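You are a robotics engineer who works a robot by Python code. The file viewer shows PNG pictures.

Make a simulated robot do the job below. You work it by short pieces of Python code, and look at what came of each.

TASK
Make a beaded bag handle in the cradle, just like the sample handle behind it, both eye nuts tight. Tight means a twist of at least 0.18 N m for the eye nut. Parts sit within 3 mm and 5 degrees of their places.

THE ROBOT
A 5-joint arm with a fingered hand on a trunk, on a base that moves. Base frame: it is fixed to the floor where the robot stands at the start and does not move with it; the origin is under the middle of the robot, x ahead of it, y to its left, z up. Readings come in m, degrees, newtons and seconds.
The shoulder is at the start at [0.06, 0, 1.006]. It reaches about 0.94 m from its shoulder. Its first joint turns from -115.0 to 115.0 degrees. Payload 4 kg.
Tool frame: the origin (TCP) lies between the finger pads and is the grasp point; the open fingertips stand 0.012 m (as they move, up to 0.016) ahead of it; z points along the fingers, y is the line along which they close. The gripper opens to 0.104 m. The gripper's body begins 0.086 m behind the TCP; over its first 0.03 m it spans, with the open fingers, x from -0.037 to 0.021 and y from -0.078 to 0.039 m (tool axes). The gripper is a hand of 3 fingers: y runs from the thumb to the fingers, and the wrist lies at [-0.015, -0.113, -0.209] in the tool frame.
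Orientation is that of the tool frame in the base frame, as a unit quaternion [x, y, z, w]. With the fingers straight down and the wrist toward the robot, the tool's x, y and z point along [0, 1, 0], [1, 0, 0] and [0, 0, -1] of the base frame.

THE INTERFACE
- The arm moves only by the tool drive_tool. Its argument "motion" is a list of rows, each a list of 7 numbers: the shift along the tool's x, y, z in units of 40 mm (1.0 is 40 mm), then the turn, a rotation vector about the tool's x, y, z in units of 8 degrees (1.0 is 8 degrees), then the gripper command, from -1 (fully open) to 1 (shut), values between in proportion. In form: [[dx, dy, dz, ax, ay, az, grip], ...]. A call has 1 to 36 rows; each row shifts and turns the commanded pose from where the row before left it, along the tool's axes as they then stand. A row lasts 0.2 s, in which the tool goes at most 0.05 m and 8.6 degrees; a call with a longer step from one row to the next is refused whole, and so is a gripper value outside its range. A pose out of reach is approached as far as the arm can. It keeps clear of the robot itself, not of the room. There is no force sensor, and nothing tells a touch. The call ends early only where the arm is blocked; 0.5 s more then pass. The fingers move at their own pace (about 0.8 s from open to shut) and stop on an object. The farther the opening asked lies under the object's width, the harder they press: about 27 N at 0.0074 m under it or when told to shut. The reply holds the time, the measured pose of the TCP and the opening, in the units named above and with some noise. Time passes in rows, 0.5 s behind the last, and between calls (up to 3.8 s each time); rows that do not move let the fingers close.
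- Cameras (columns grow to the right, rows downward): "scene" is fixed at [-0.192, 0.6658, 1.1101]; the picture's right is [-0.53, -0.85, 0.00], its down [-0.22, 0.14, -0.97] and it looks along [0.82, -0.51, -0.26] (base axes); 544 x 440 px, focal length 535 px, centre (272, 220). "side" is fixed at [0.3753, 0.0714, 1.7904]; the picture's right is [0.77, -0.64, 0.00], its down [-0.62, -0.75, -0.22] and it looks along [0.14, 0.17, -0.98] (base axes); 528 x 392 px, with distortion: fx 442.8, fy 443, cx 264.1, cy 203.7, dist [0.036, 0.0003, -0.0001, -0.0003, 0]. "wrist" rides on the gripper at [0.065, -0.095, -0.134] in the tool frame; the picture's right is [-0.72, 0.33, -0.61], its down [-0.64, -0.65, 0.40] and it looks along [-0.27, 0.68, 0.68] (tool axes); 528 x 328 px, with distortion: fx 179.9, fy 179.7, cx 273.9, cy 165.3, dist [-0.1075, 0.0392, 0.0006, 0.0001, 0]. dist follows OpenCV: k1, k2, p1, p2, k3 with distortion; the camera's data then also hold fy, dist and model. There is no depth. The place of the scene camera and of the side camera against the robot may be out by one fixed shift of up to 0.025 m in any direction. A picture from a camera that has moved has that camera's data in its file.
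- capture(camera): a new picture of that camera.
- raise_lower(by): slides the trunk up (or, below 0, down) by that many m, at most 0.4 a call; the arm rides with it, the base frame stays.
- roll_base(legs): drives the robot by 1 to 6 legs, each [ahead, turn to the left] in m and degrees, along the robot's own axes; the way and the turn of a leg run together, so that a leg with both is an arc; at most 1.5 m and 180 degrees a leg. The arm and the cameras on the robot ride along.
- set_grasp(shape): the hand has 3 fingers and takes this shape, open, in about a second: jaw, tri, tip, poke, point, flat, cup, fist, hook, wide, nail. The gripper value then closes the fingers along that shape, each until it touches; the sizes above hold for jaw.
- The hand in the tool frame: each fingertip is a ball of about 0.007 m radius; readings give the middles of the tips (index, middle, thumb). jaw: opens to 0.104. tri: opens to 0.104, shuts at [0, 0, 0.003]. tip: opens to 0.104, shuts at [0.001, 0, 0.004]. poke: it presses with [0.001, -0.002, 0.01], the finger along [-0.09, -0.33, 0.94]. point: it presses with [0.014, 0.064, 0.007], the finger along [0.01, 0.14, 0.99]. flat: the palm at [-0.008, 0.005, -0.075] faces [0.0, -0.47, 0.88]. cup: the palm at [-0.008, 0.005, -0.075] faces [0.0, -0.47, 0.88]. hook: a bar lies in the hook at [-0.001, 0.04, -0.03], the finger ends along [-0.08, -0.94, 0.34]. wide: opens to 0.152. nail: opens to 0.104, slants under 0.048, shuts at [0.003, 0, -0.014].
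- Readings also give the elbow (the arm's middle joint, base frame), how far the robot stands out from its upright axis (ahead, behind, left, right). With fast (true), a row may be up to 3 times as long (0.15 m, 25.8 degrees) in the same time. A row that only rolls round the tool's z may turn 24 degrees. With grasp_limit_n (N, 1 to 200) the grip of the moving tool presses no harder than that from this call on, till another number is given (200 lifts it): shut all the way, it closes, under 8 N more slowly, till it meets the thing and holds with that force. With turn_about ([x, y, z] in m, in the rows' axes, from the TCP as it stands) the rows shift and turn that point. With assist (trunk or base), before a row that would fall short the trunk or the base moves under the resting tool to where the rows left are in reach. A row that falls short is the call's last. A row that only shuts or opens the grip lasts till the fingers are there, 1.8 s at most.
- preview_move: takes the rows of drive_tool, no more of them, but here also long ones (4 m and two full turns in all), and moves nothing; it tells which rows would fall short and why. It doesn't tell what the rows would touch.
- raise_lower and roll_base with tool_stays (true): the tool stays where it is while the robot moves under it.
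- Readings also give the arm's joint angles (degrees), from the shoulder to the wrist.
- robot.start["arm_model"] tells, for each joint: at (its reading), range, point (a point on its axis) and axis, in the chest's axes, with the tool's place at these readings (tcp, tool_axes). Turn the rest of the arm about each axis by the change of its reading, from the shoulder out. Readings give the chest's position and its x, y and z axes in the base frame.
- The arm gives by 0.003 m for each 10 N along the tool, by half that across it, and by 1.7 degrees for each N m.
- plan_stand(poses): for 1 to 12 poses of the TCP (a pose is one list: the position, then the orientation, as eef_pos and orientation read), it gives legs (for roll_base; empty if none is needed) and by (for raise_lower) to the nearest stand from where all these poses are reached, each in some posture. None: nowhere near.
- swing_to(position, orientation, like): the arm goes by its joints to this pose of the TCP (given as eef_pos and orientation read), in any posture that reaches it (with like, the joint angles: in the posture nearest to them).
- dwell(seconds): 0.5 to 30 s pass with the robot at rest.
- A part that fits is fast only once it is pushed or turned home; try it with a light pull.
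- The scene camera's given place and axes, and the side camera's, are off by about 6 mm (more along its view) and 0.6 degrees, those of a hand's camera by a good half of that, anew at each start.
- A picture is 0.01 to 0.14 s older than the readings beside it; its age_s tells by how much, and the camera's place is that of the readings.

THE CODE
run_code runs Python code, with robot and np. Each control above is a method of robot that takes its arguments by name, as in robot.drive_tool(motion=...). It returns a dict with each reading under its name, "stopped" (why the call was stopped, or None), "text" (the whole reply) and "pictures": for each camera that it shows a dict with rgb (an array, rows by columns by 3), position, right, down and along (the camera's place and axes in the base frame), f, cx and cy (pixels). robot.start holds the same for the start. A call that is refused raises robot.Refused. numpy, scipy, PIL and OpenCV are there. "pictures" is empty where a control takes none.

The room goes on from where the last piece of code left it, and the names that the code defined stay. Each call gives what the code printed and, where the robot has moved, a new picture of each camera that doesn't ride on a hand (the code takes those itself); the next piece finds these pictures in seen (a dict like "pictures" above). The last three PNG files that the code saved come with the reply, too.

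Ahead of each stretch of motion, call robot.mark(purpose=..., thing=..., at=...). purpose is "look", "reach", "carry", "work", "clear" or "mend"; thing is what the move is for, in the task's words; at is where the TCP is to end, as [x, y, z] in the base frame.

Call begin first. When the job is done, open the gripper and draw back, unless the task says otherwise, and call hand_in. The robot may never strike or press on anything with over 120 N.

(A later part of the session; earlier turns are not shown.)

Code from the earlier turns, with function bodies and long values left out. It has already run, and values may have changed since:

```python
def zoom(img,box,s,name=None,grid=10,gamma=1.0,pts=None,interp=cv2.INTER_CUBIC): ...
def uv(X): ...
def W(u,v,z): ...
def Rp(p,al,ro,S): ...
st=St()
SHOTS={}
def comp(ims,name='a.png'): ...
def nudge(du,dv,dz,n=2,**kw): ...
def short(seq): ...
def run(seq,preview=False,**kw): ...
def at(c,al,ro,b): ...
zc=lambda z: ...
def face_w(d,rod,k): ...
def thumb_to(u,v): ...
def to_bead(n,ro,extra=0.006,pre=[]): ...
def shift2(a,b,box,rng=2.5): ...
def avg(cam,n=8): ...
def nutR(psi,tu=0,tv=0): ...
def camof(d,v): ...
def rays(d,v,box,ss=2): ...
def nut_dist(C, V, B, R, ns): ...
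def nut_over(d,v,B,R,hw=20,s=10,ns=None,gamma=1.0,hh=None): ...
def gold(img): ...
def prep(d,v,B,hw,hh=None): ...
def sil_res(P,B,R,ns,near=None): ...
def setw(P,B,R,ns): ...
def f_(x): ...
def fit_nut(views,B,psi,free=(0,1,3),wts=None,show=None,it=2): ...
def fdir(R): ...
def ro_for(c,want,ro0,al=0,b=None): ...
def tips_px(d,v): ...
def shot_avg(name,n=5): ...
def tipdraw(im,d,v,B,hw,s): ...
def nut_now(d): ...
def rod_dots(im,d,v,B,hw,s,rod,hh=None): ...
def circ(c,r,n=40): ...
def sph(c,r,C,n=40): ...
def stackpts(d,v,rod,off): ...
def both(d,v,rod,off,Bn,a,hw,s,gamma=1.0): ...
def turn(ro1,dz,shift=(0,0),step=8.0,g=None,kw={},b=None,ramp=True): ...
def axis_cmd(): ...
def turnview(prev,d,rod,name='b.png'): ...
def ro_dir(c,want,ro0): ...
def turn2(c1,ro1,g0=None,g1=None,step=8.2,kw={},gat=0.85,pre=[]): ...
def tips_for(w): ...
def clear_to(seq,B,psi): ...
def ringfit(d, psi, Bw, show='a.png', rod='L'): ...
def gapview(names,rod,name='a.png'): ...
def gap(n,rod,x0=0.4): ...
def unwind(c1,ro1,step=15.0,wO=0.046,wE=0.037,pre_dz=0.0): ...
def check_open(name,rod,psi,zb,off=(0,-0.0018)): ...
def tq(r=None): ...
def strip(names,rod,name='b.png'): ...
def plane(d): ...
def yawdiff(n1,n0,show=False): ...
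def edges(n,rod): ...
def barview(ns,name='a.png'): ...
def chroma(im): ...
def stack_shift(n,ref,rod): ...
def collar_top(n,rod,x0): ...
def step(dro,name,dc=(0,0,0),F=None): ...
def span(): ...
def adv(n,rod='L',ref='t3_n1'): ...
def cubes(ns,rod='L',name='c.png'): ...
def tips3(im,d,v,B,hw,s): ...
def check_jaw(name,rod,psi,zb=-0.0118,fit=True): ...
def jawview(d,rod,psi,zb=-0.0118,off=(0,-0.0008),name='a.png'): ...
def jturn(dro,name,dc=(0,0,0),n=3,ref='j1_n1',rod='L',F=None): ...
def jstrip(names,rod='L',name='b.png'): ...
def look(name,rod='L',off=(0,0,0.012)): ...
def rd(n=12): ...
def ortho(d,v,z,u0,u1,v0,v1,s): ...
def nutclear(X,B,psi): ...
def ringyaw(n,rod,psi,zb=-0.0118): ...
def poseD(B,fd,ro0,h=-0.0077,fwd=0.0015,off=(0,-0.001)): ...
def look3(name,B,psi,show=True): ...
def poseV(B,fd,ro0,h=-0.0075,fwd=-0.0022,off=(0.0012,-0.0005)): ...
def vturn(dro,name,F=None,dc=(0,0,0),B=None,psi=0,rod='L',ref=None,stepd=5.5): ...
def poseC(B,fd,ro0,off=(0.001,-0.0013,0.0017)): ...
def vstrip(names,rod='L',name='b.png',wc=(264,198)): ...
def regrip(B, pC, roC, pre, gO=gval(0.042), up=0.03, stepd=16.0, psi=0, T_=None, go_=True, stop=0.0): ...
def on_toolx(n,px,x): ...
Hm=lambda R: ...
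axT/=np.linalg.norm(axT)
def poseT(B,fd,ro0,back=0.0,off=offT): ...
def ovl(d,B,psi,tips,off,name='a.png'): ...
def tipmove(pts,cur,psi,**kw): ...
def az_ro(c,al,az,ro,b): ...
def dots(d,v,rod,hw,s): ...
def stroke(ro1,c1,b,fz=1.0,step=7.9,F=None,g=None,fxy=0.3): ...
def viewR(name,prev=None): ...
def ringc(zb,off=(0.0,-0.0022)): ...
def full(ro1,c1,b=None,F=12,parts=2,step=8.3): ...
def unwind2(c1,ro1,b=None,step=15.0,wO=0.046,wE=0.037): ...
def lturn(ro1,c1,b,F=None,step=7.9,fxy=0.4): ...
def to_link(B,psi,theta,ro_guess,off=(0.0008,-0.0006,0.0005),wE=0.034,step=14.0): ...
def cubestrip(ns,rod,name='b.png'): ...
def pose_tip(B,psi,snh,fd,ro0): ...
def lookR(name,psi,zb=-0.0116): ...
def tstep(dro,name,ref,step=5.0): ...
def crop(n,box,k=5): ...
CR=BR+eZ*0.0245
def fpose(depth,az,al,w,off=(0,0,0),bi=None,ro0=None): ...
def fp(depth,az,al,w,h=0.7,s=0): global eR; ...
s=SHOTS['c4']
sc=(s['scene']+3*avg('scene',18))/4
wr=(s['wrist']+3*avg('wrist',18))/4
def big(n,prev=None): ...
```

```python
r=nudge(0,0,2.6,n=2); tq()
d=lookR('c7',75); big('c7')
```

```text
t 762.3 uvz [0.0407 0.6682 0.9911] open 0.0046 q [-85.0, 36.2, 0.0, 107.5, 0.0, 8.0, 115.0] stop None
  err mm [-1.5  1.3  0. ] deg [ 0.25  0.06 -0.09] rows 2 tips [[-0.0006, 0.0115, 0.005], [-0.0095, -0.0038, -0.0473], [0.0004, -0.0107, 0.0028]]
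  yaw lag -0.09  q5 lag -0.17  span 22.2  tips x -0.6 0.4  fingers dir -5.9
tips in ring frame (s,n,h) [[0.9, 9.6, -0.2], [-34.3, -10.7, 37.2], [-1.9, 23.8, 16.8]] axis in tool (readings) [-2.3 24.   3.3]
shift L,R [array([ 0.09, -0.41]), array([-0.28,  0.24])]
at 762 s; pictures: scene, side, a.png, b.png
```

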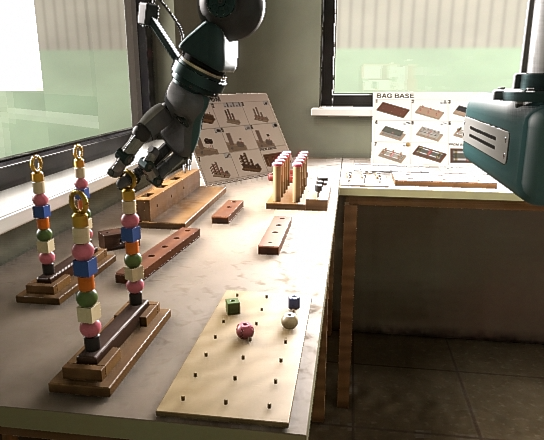

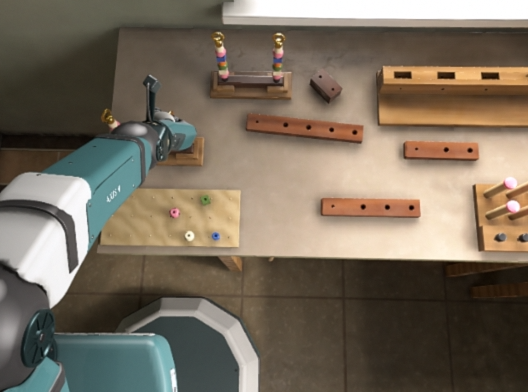

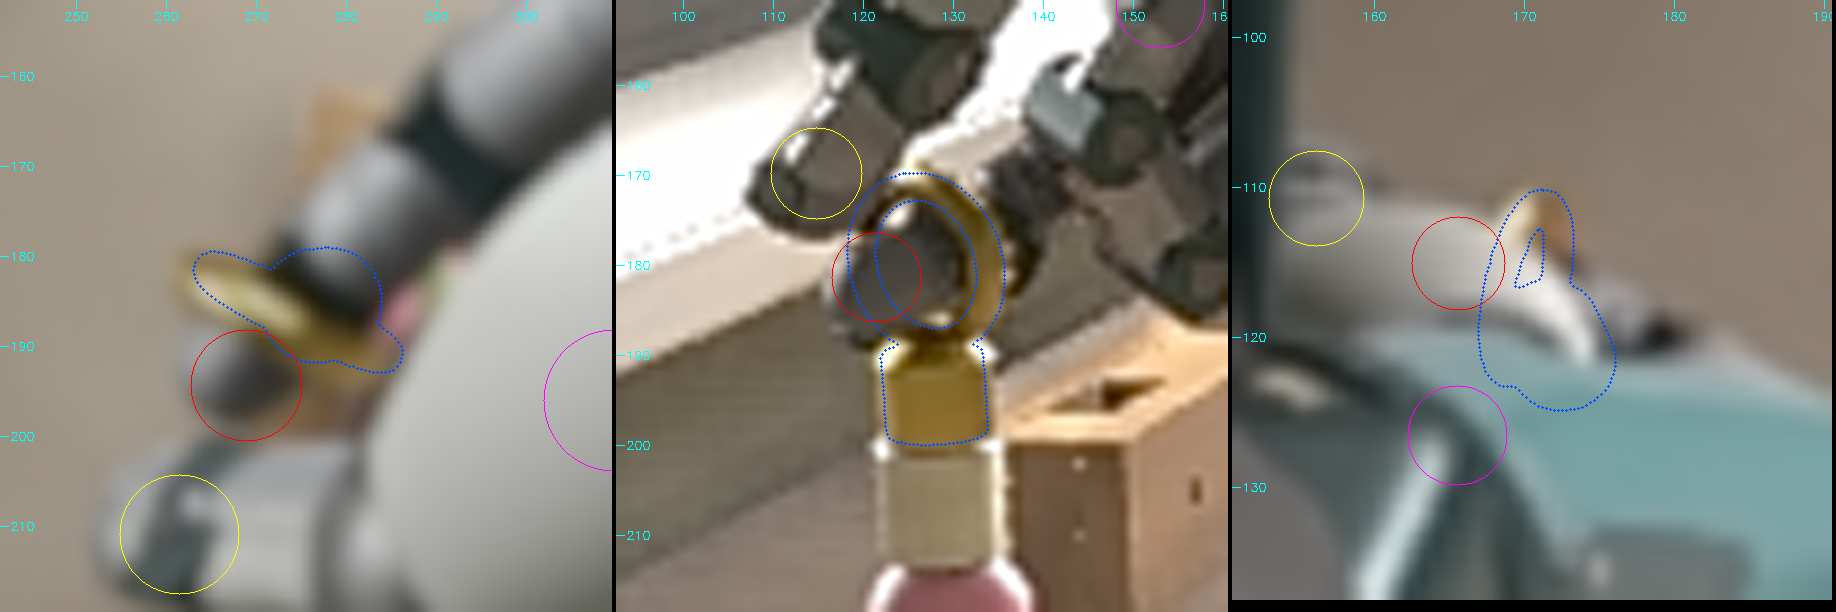

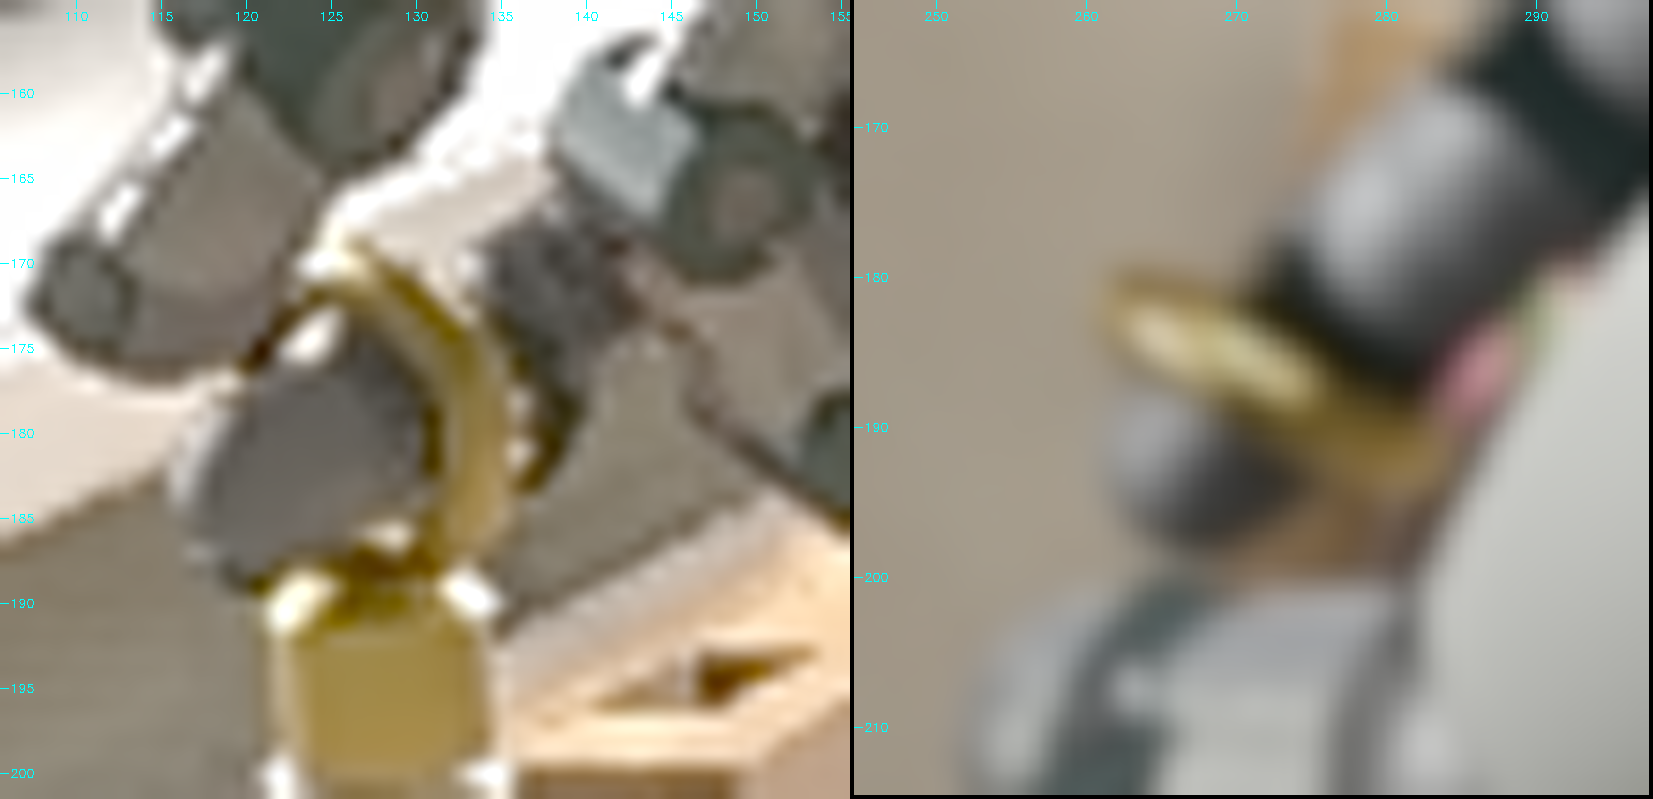

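```python
robot.mark(purpose='clear',thing='right eye nut',at=[float(x) for x in st.p+W(0.008,-0.0025,0.0017)])
r=nudge(7.5,-2.5,1.7,n=5); tq()
d=lookR('c8',75); big('c8')
```

```text
t 763.6 uvz [0.048  0.6652 0.9919] open 0.006 q [-84.4, 35.9, 0.0, 107.7, 0.0, 8.0, 114.9] stop None
  err mm [-1.7  0.8 -0.9] deg [0.37 0.05 0.07] rows 5 tips [[0.0012, 0.0095, 0.0043], [-0.0095, -0.0038, -0.0473], [0.0004, -0.0107, 0.0028]]
  yaw lag 0.07  q5 lag -0.07  span 20.2  tips x 1.2 0.4  fingers dir -6.6
tips in ring frame (s,n,h) [[0.9, 2.2, 3.2], [-35.6, -18.1, 38.0], [-2.7, 16.0, 17.6]] axis in tool (readings) [-3.9 19.1  9.3]
shift L,R [array([4.5 , 0.98]), array([0.89, 2.98])]
at 764 s; pictures: scene, side, a.png, b.png
```

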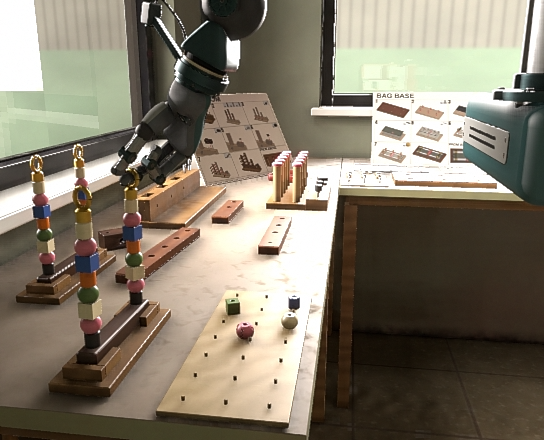

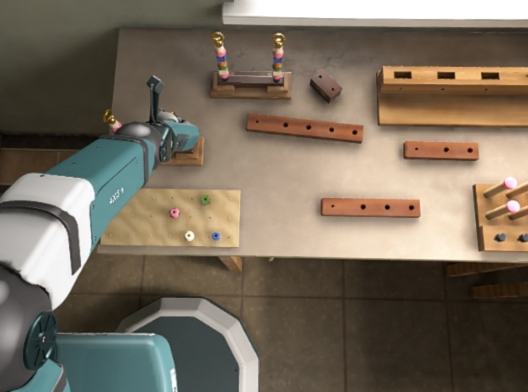

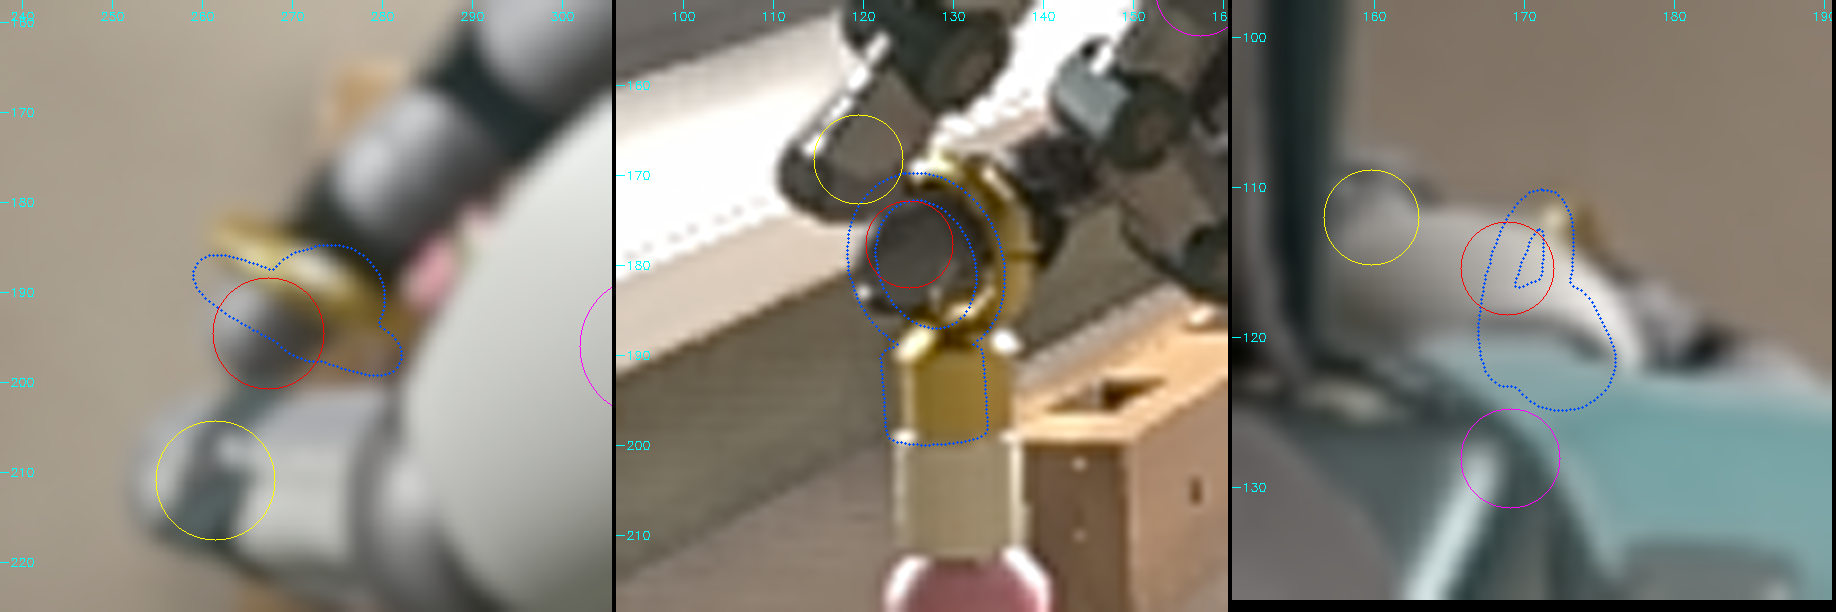

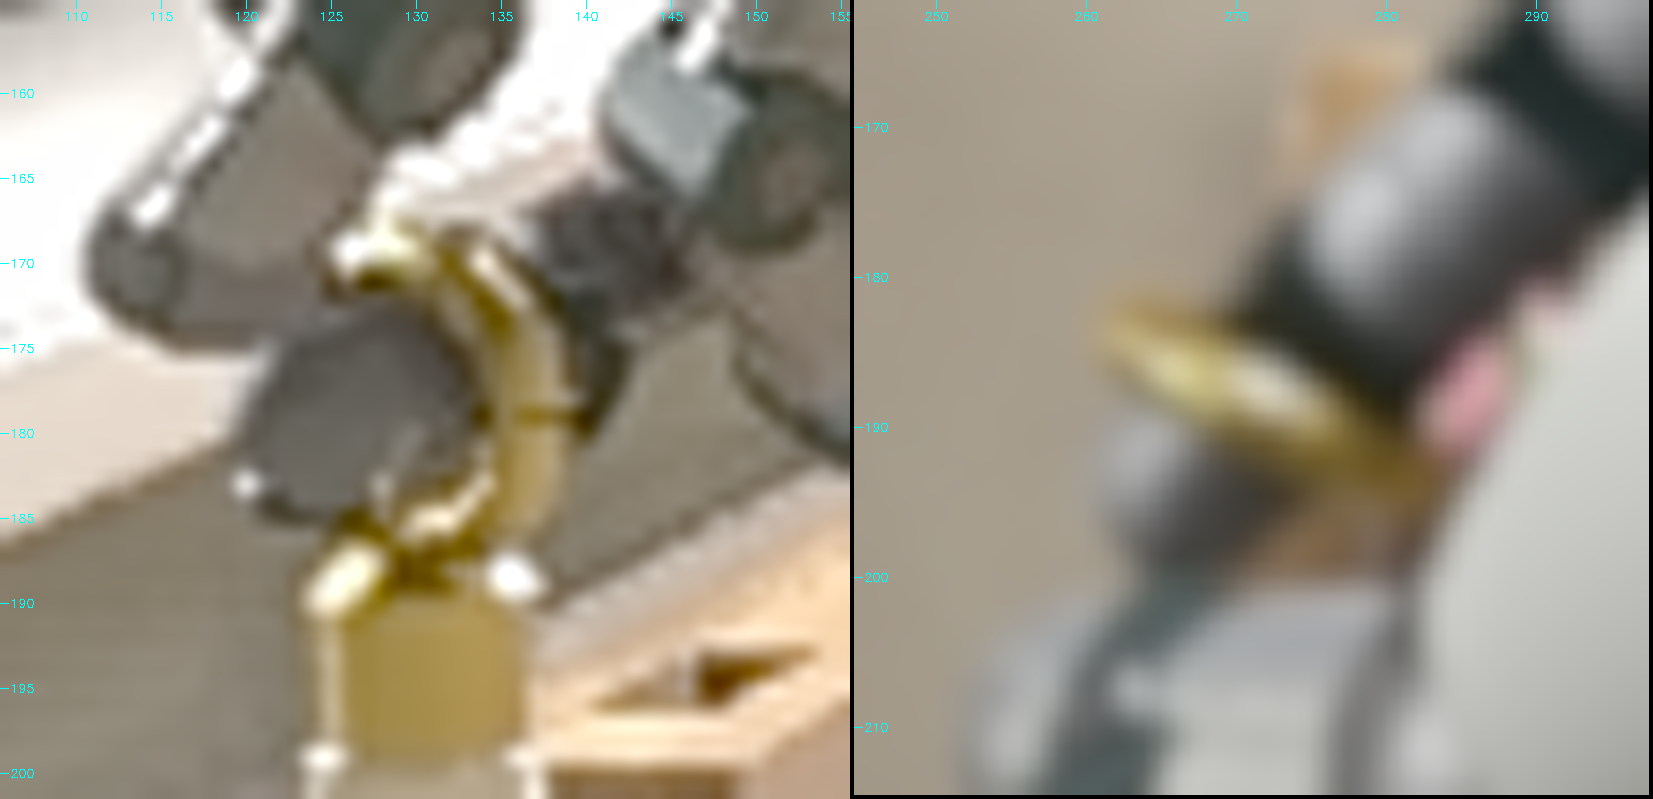

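```python
def swivel(keys,depth=7,dc=(0,0,0),step=5.0,g=None):
    b=np.array([0.001,0.0095,0.0043])+axT*depth/1000; c0=st.p+st.R@b
    pts=[(st.al,st.ro)]+list(keys); out=[]
    for (a0,r0),(a1,r1) in zip(pts[:-1],pts[1:]):
        n=max(2,int(np.ceil(np.hypot(a1-a0,r1-r0)/step))+1); x=np.arange(1,n+1)/n; x=0.5*x+0.5*(1-np.cos(np.pi*x))/2
        out+=[(a0+(a1-a0)*f,r0+(r1-r0)*f) for f in x]
    seq=[(at(c0+W(*dc)/1000*(i+1)/len(out),a,r_,b),a,r_,st.g if g is None else g) for i,(a,r_) in enumerate(out)]
    for s in (seq[-1],):
        a=uv(Rp(s[0],s[1],s[2],st.S)@axT); print('az',round(np.degrees(np.arctan2(a[1],a[0])),1),'pitch(axT)',round(np.degrees(np.arcsin(a[2])),1),len(seq))
    s_=short(seq)
    if s_: raise RuntimeError(s_)
    r=run(seq); tq(); return r
r=swivel([(28,st.ro+22)])
d=lookR('c9',75); big('c9')
```

```text
az -48.3 pitch(axT) -3.4 6
t 765.2 uvz [0.0497 0.6684 0.9938] open 0.0065 q [-85.4, 35.7, 0.0, 108.4, 0.0, 7.5, 136.9] stop None
  err mm [-2.3  0.9 -0.9] deg [ 0.3  -0.04  0.16] rows 6 tips [[0.0008, 0.0092, 0.0036], [-0.0095, -0.0038, -0.0473], [0.0004, -0.0107, 0.0028]]
  yaw lag 0.16  q5 lag -0.07  span 19.9  tips x 0.8 0.4  fingers dir -27.5
tips in ring frame (s,n,h) [[2.0, 2.0, 4.7], [-38.1, -11.9, 37.2], [3.8, 13.3, 21.0]] axis in tool (readings) [-3.7 21.2  7.7]
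shift L,R [array([5.5 , 3.34]), array([2.04, 3.18])]
at 765 s; pictures: scene, side, a.png, b.png
```

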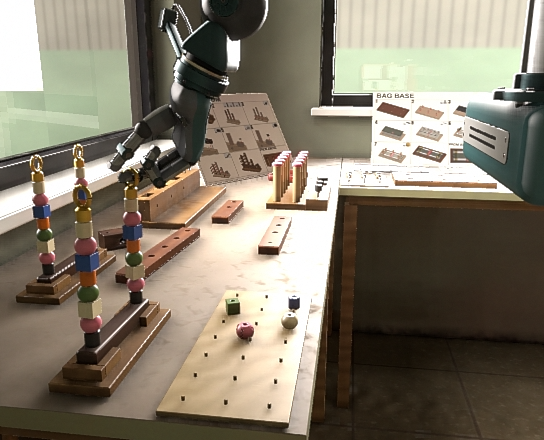

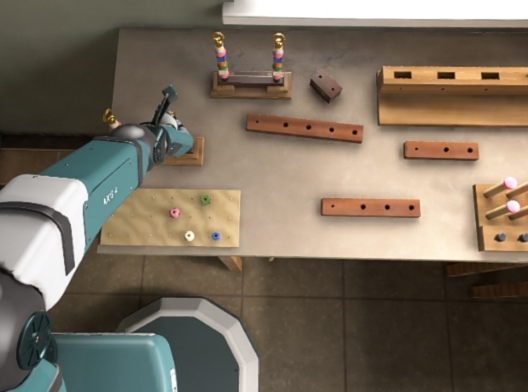

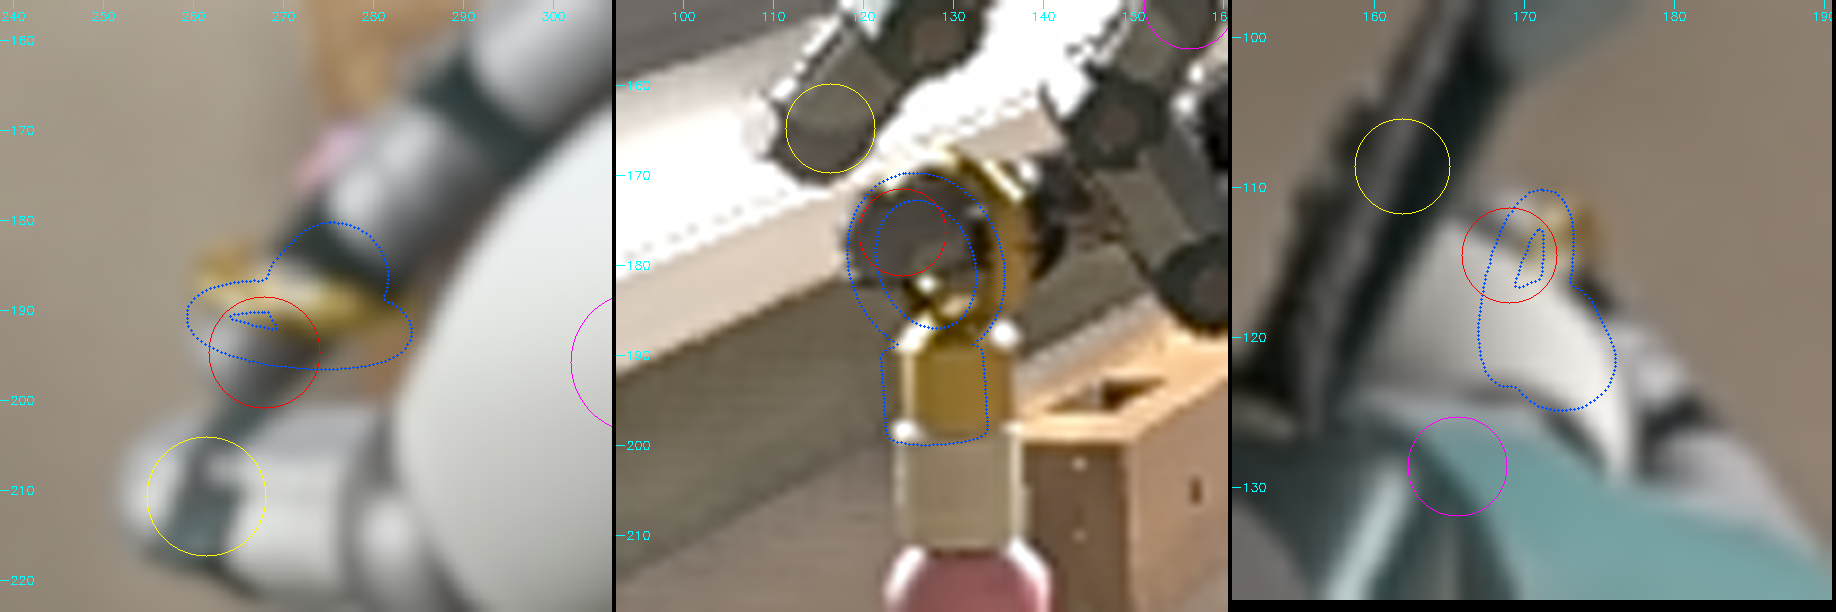

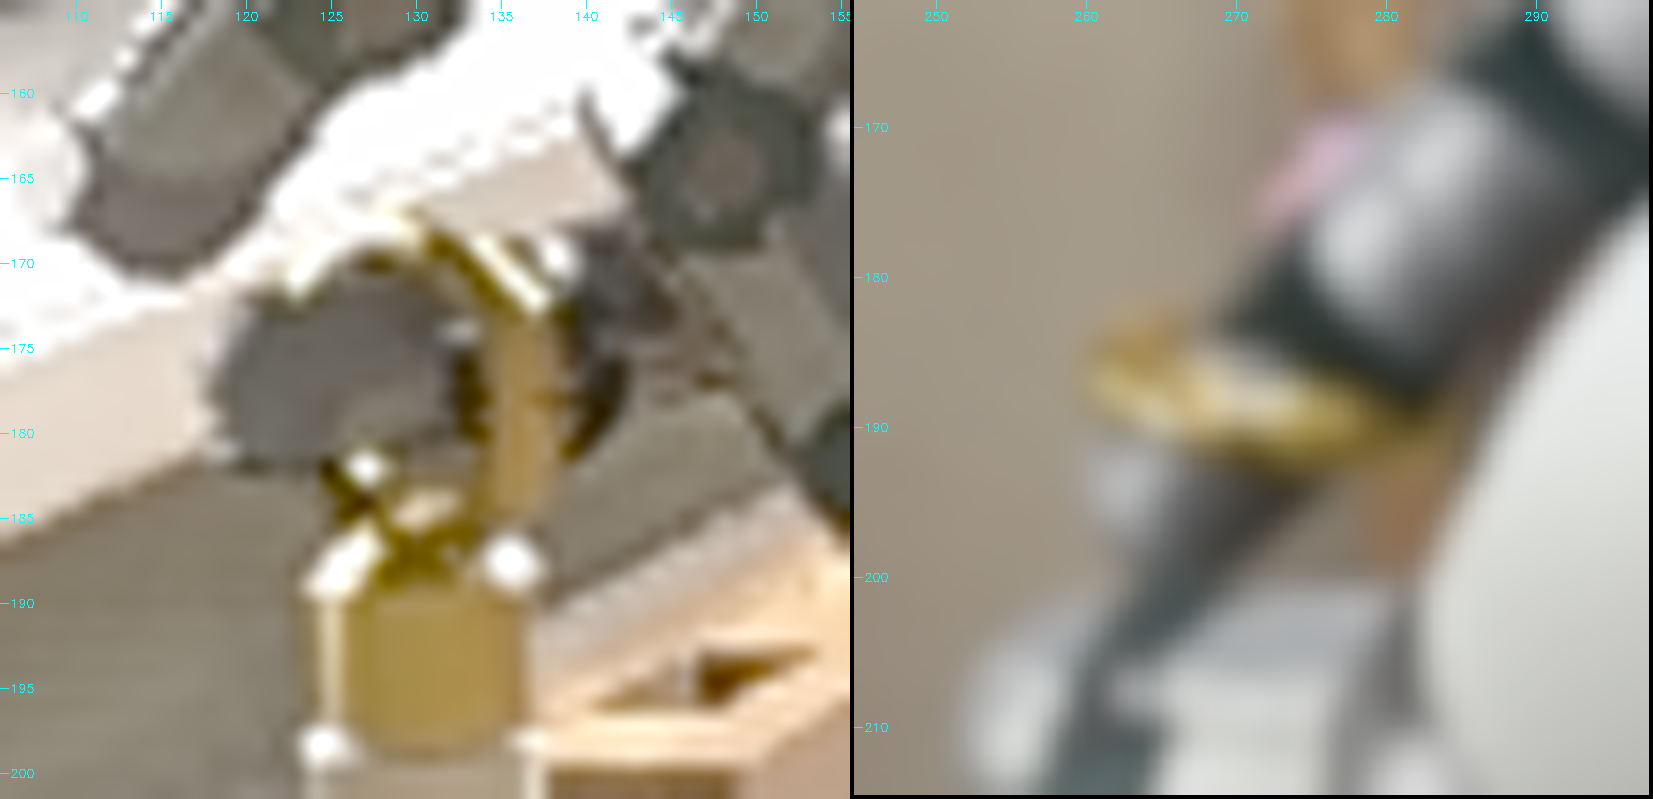

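```python
ro1=az_ro(CR,34,-35,st.ro,tips_for(0.005)[0]); print(ro1,st.ro)
r=swivel([(34,ro1)],depth=8,dc=(0,0,-2.0),step=3.5)
d=lookR('c10',75); big('c10')
```

```text
120.77771128521326 136.8336950336112
az -34.9 pitch(axT) -0.3 6
t 767.3 uvz [0.0472 0.6648 0.9908] open 0.0053 q [-84.6, 35.9, 0.0, 112.2, 0.0, -2.2, 121.0] stop None
  err mm [-2.8  0.5 -0.5] deg [ 0.13  0.12 -0.06] rows 6 tips [[0.0008, 0.0092, 0.0036], [-0.0095, -0.0038, -0.0473], [0.0004, -0.0107, 0.0028]]
  yaw lag -0.06  q5 lag -0.22  span 19.9  tips x 0.8 0.4  fingers dir -5.4
tips in ring frame (s,n,h) [[-0.1, 3.1, 2.6], [-40.5, -16.2, 32.0], [-3.2, 16.2, 17.2]] axis in tool (readings) [-3.3 19.3  7.2]
shift L,R [array([4.74, 3.78]), array([0.86, 3.26])]
at 767 s; pictures: scene, side, a.png, b.png
```

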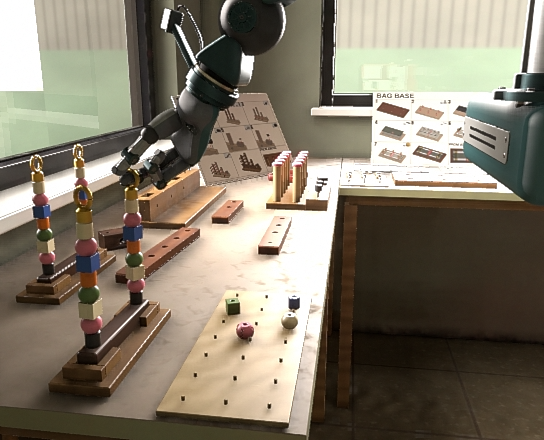

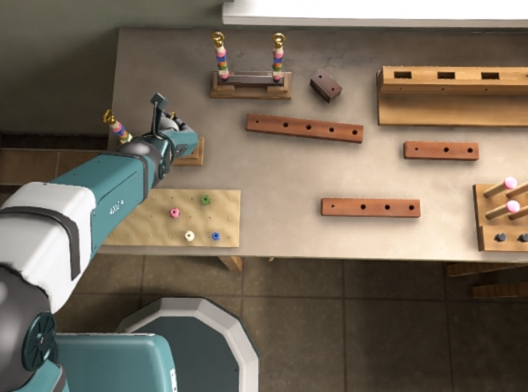

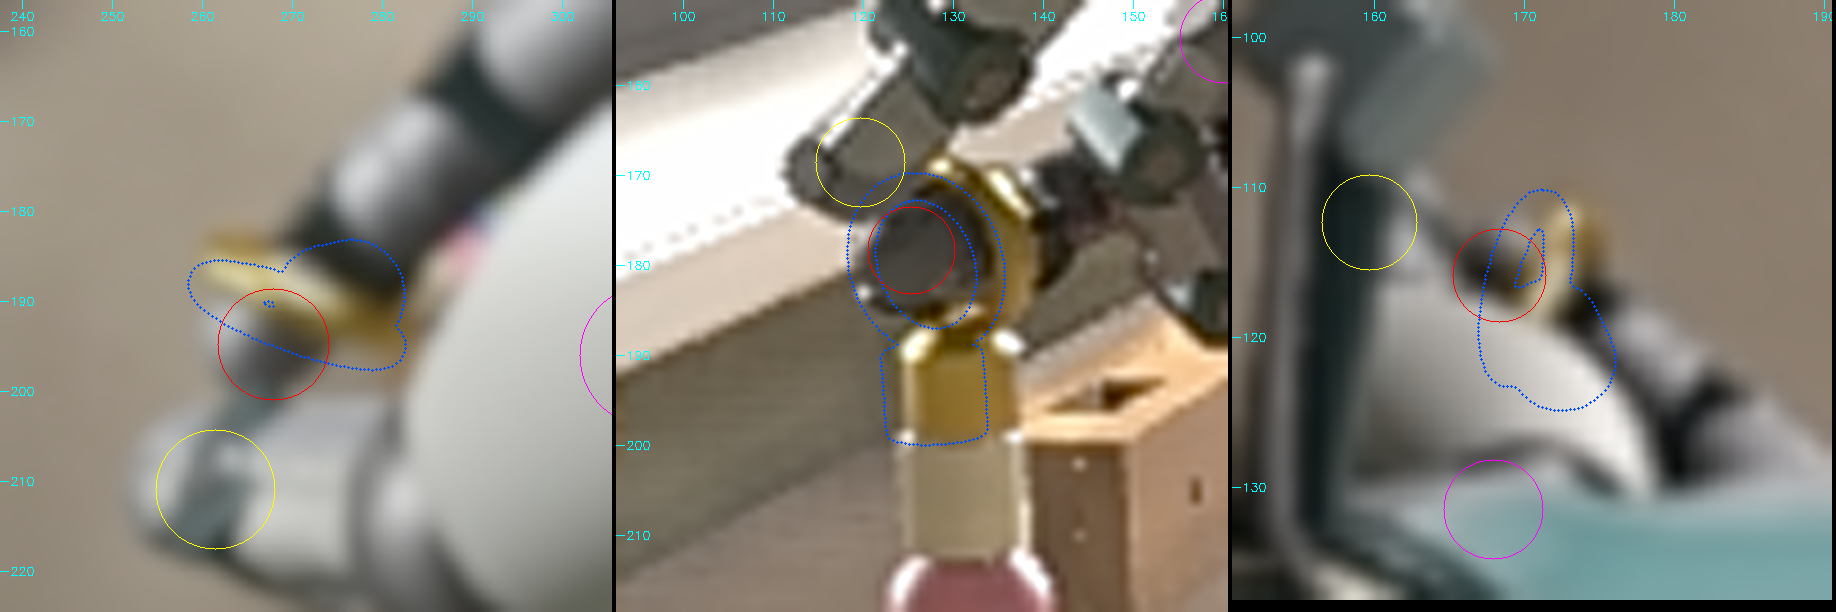

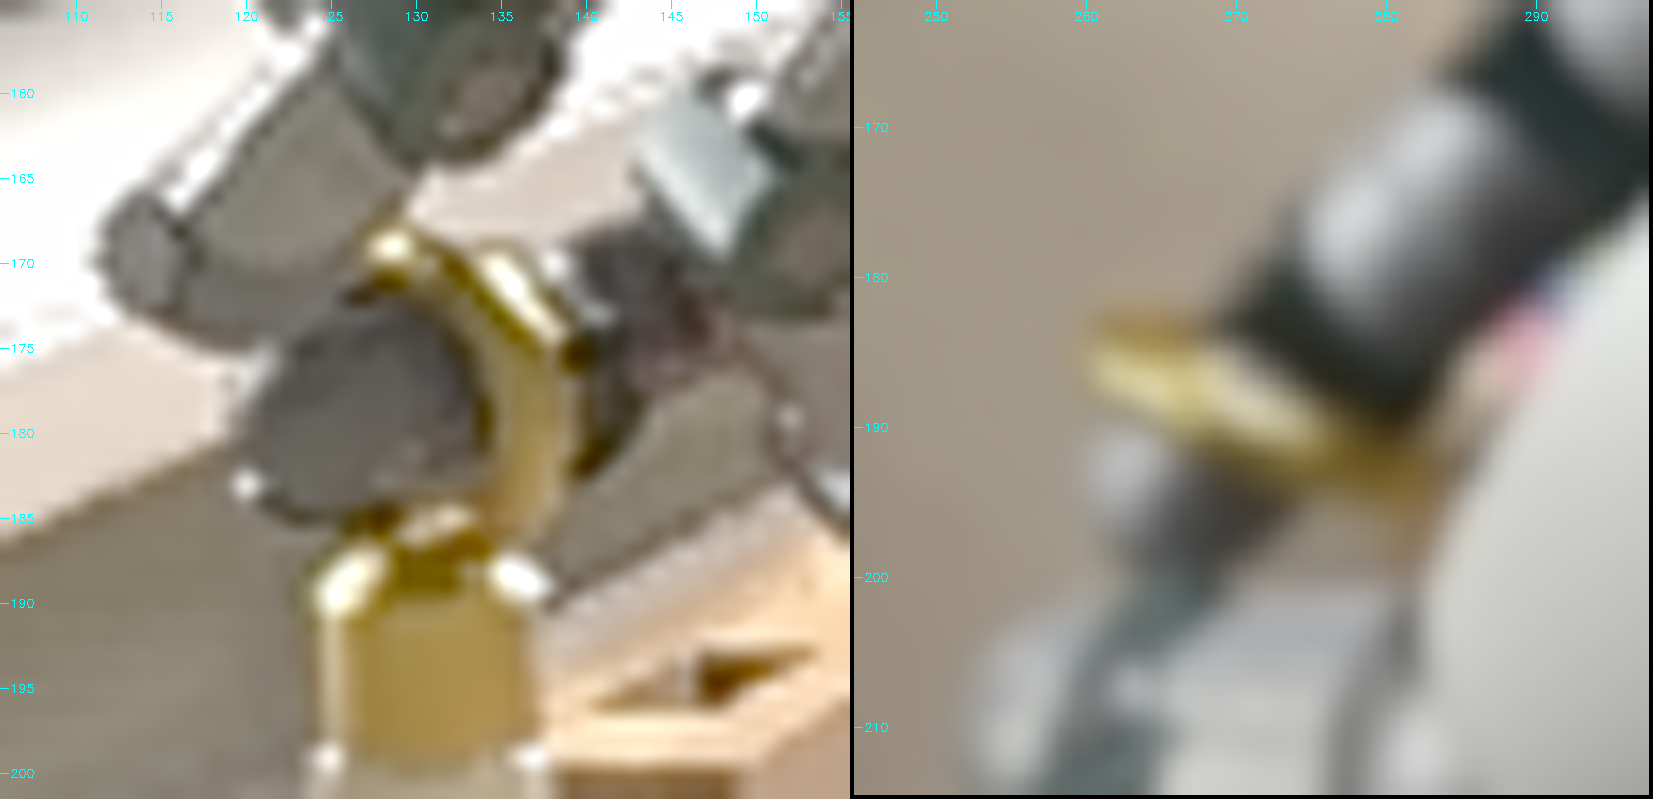

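```python
robot.mark(purpose='mend',thing='right eye nut (ring caught on finger)',at=[float(x) for x in st.p+W(-0.008,0.0,0.0)])
r=nudge(-8.0,0.3,-0.2,n=4); tq()
def big(n):
    s=SHOTS[n]; sc=(s['scene']+2*avg('scene',12))/3; wr=(s['wrist']+2*avg('wrist',12))/3; sd=(s['side']+2*avg('side',12))/3
    comp([zoom(sc,(108,157,152,200),15,grid=5,gamma=0.5),zoom(wr,(250,165,295,208),15,grid=10,gamma=0.7),zoom(sd,(160,104,186,130),24,grid=5,gamma=0.7)],'b.png')
d=lookR('c11',75); big('c11')
```

```text
t 768.3 uvz [0.0427 0.666  0.9917] open 0.0045 q [-85.1, 35.9, 0.0, 112.2, 0.0, -2.2, 121.0] stop None
  err mm [0.8 1.4 0.6] deg [ 0.16  0.12 -0.28] rows 4 tips [[0.0012, 0.0104, 0.005], [-0.0095, -0.0038, -0.0473], [0.0004, -0.0107, 0.0028]]
  yaw lag -0.28  q5 lag -0.22  span 21.1  tips x 1.2 0.4  fingers dir -4.7
tips in ring frame (s,n,h) [[1.2, 7.6, 2.1], [-40.2, -12.1, 32.9], [-3.3, 20.8, 18.1]] axis in tool (readings) [-2.  23.1  4.6]
shift L,R [array([-0.05,  0.28]), array([-0.49,  0.86])]
at 768 s; pictures: scene, side, a.png, b.png
```

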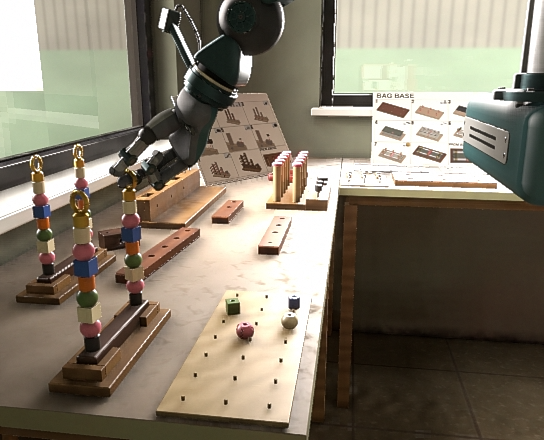

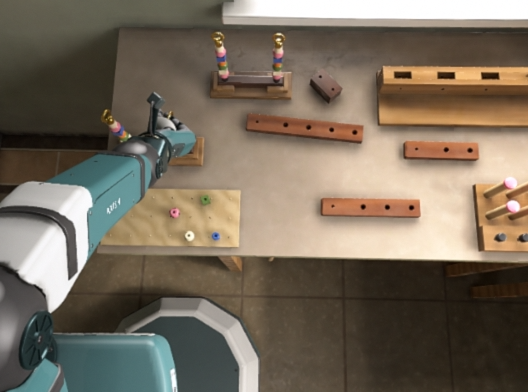

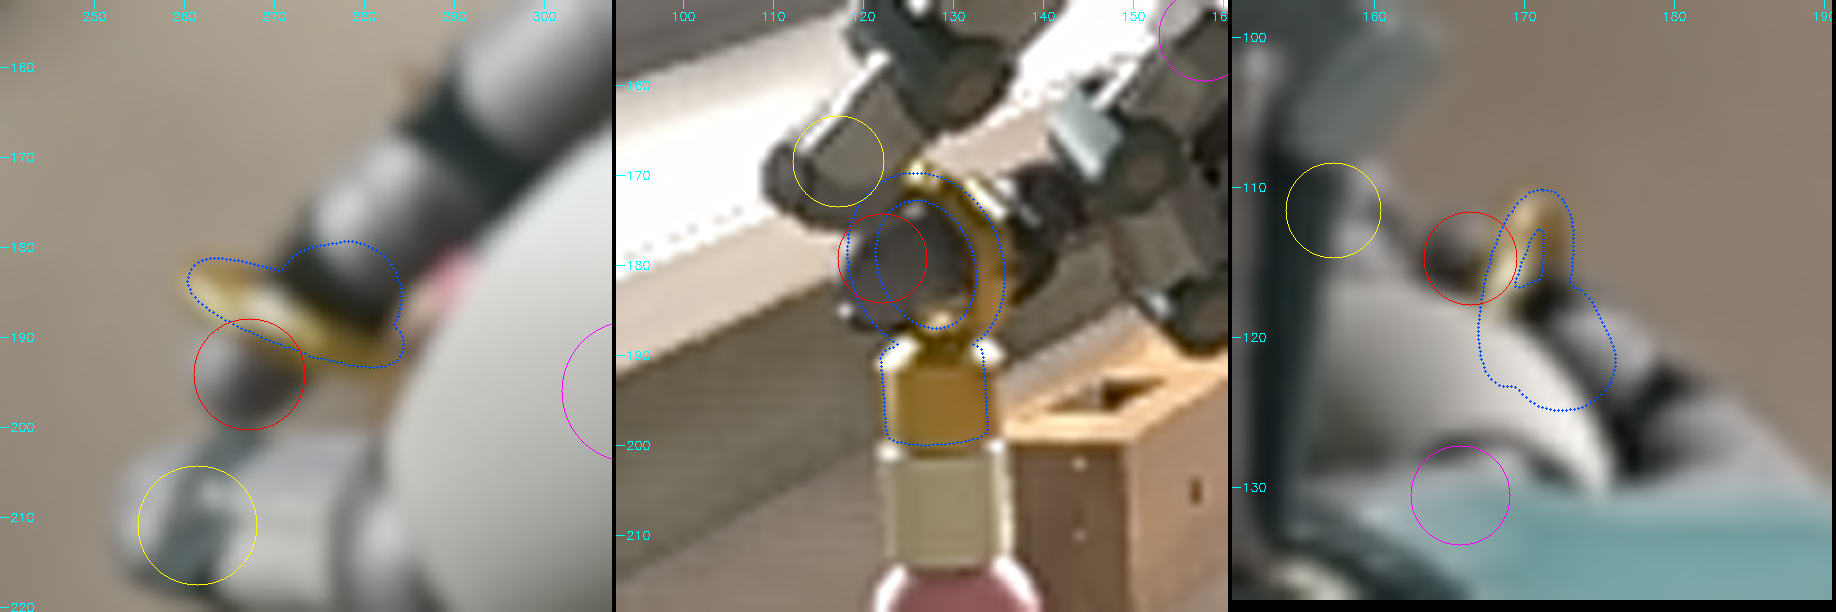

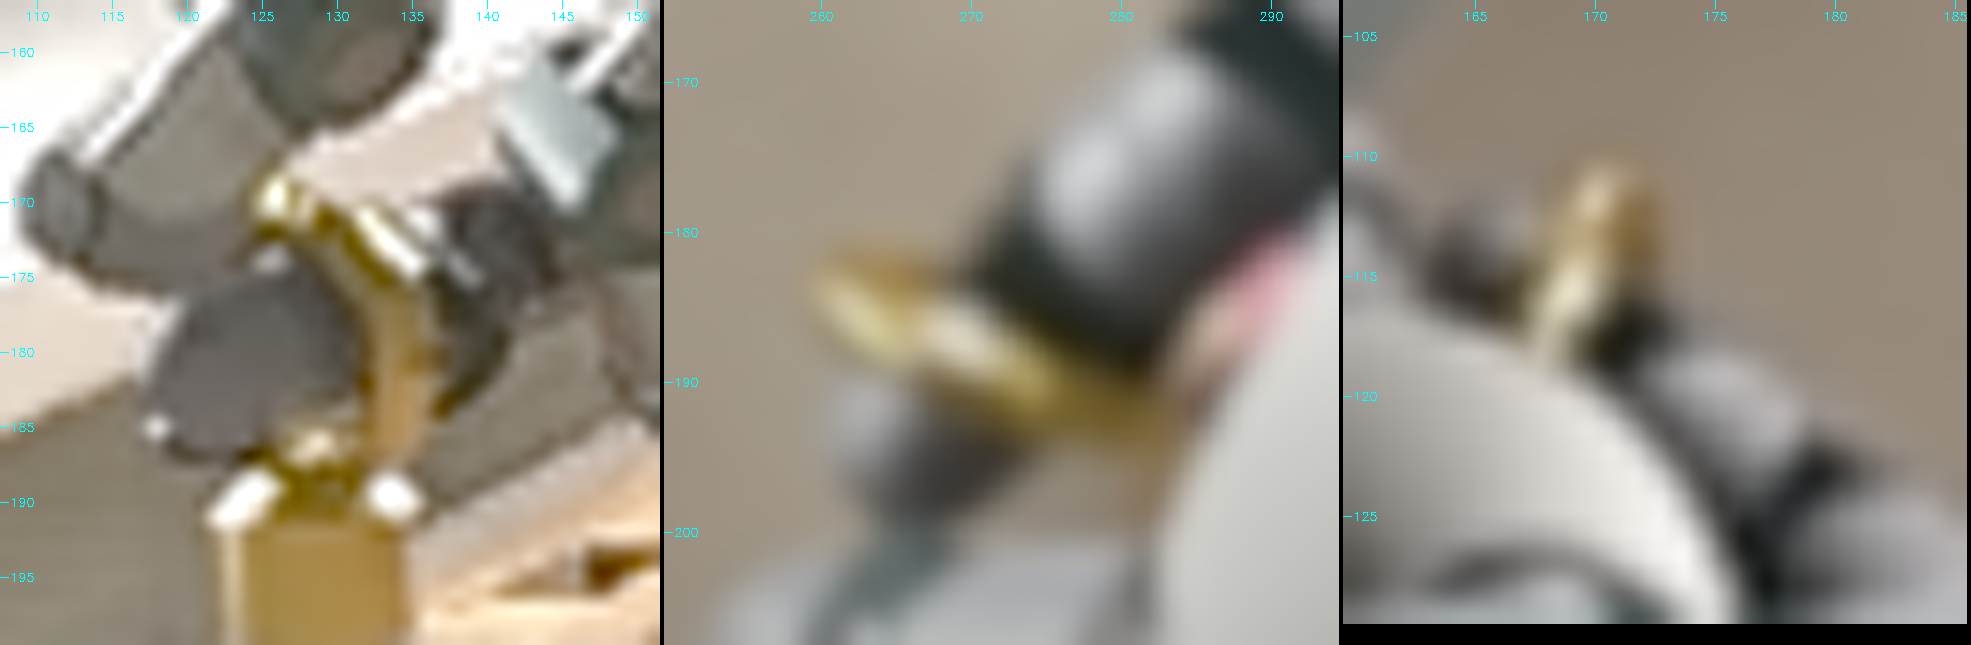

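```python
def offs(pts,g=None):
    seq=[(st.p+W(*x)/1000,st.al,st.ro,st.g if g is None else g) for x in pts]
    s_=short(seq)
    if s_: raise RuntimeError(s_)
    return seq
pts=[(2.5,-0.5,0.2)]+[(2.5+9.5*f,-0.5-6.5*f,0.2+1.5*f) for f in np.arange(1,8)/7]
seq=offs(pts); robot.mark(purpose='clear',thing='right eye nut',at=[float(x) for x in seq[-1][0]])
r=run(seq); tq()
d=lookR('c12',75); big('c12')
```

```text
t 770.1 uvz [0.0523 0.6595 0.9927] open 0.0069 q [-84.1, 35.1, 0.0, 113.4, 0.0, -2.6, 121.0] stop None
  err mm [-1.7  2.  -0.1] deg [ 0.1   0.12 -0.15] rows 8 tips [[0.0007, 0.0099, 0.0045], [-0.0095, -0.0038, -0.0473], [0.0004, -0.0107, 0.0028]]
  yaw lag -0.15  q5 lag -0.22  span 20.6  tips x 0.7 0.4  fingers dir -5.9
tips in ring frame (s,n,h) [[-3.4, -3.1, 3.5], [-44.4, -22.2, 33.9], [-6.9, 9.9, 19.1]] axis in tool (readings) [-3.6 16.9 14.4]
shift L,R [array([9.6 , 8.16]), array([2.23, 8.1 ])]
at 770 s; pictures: scene, side, a.png, b.png
```

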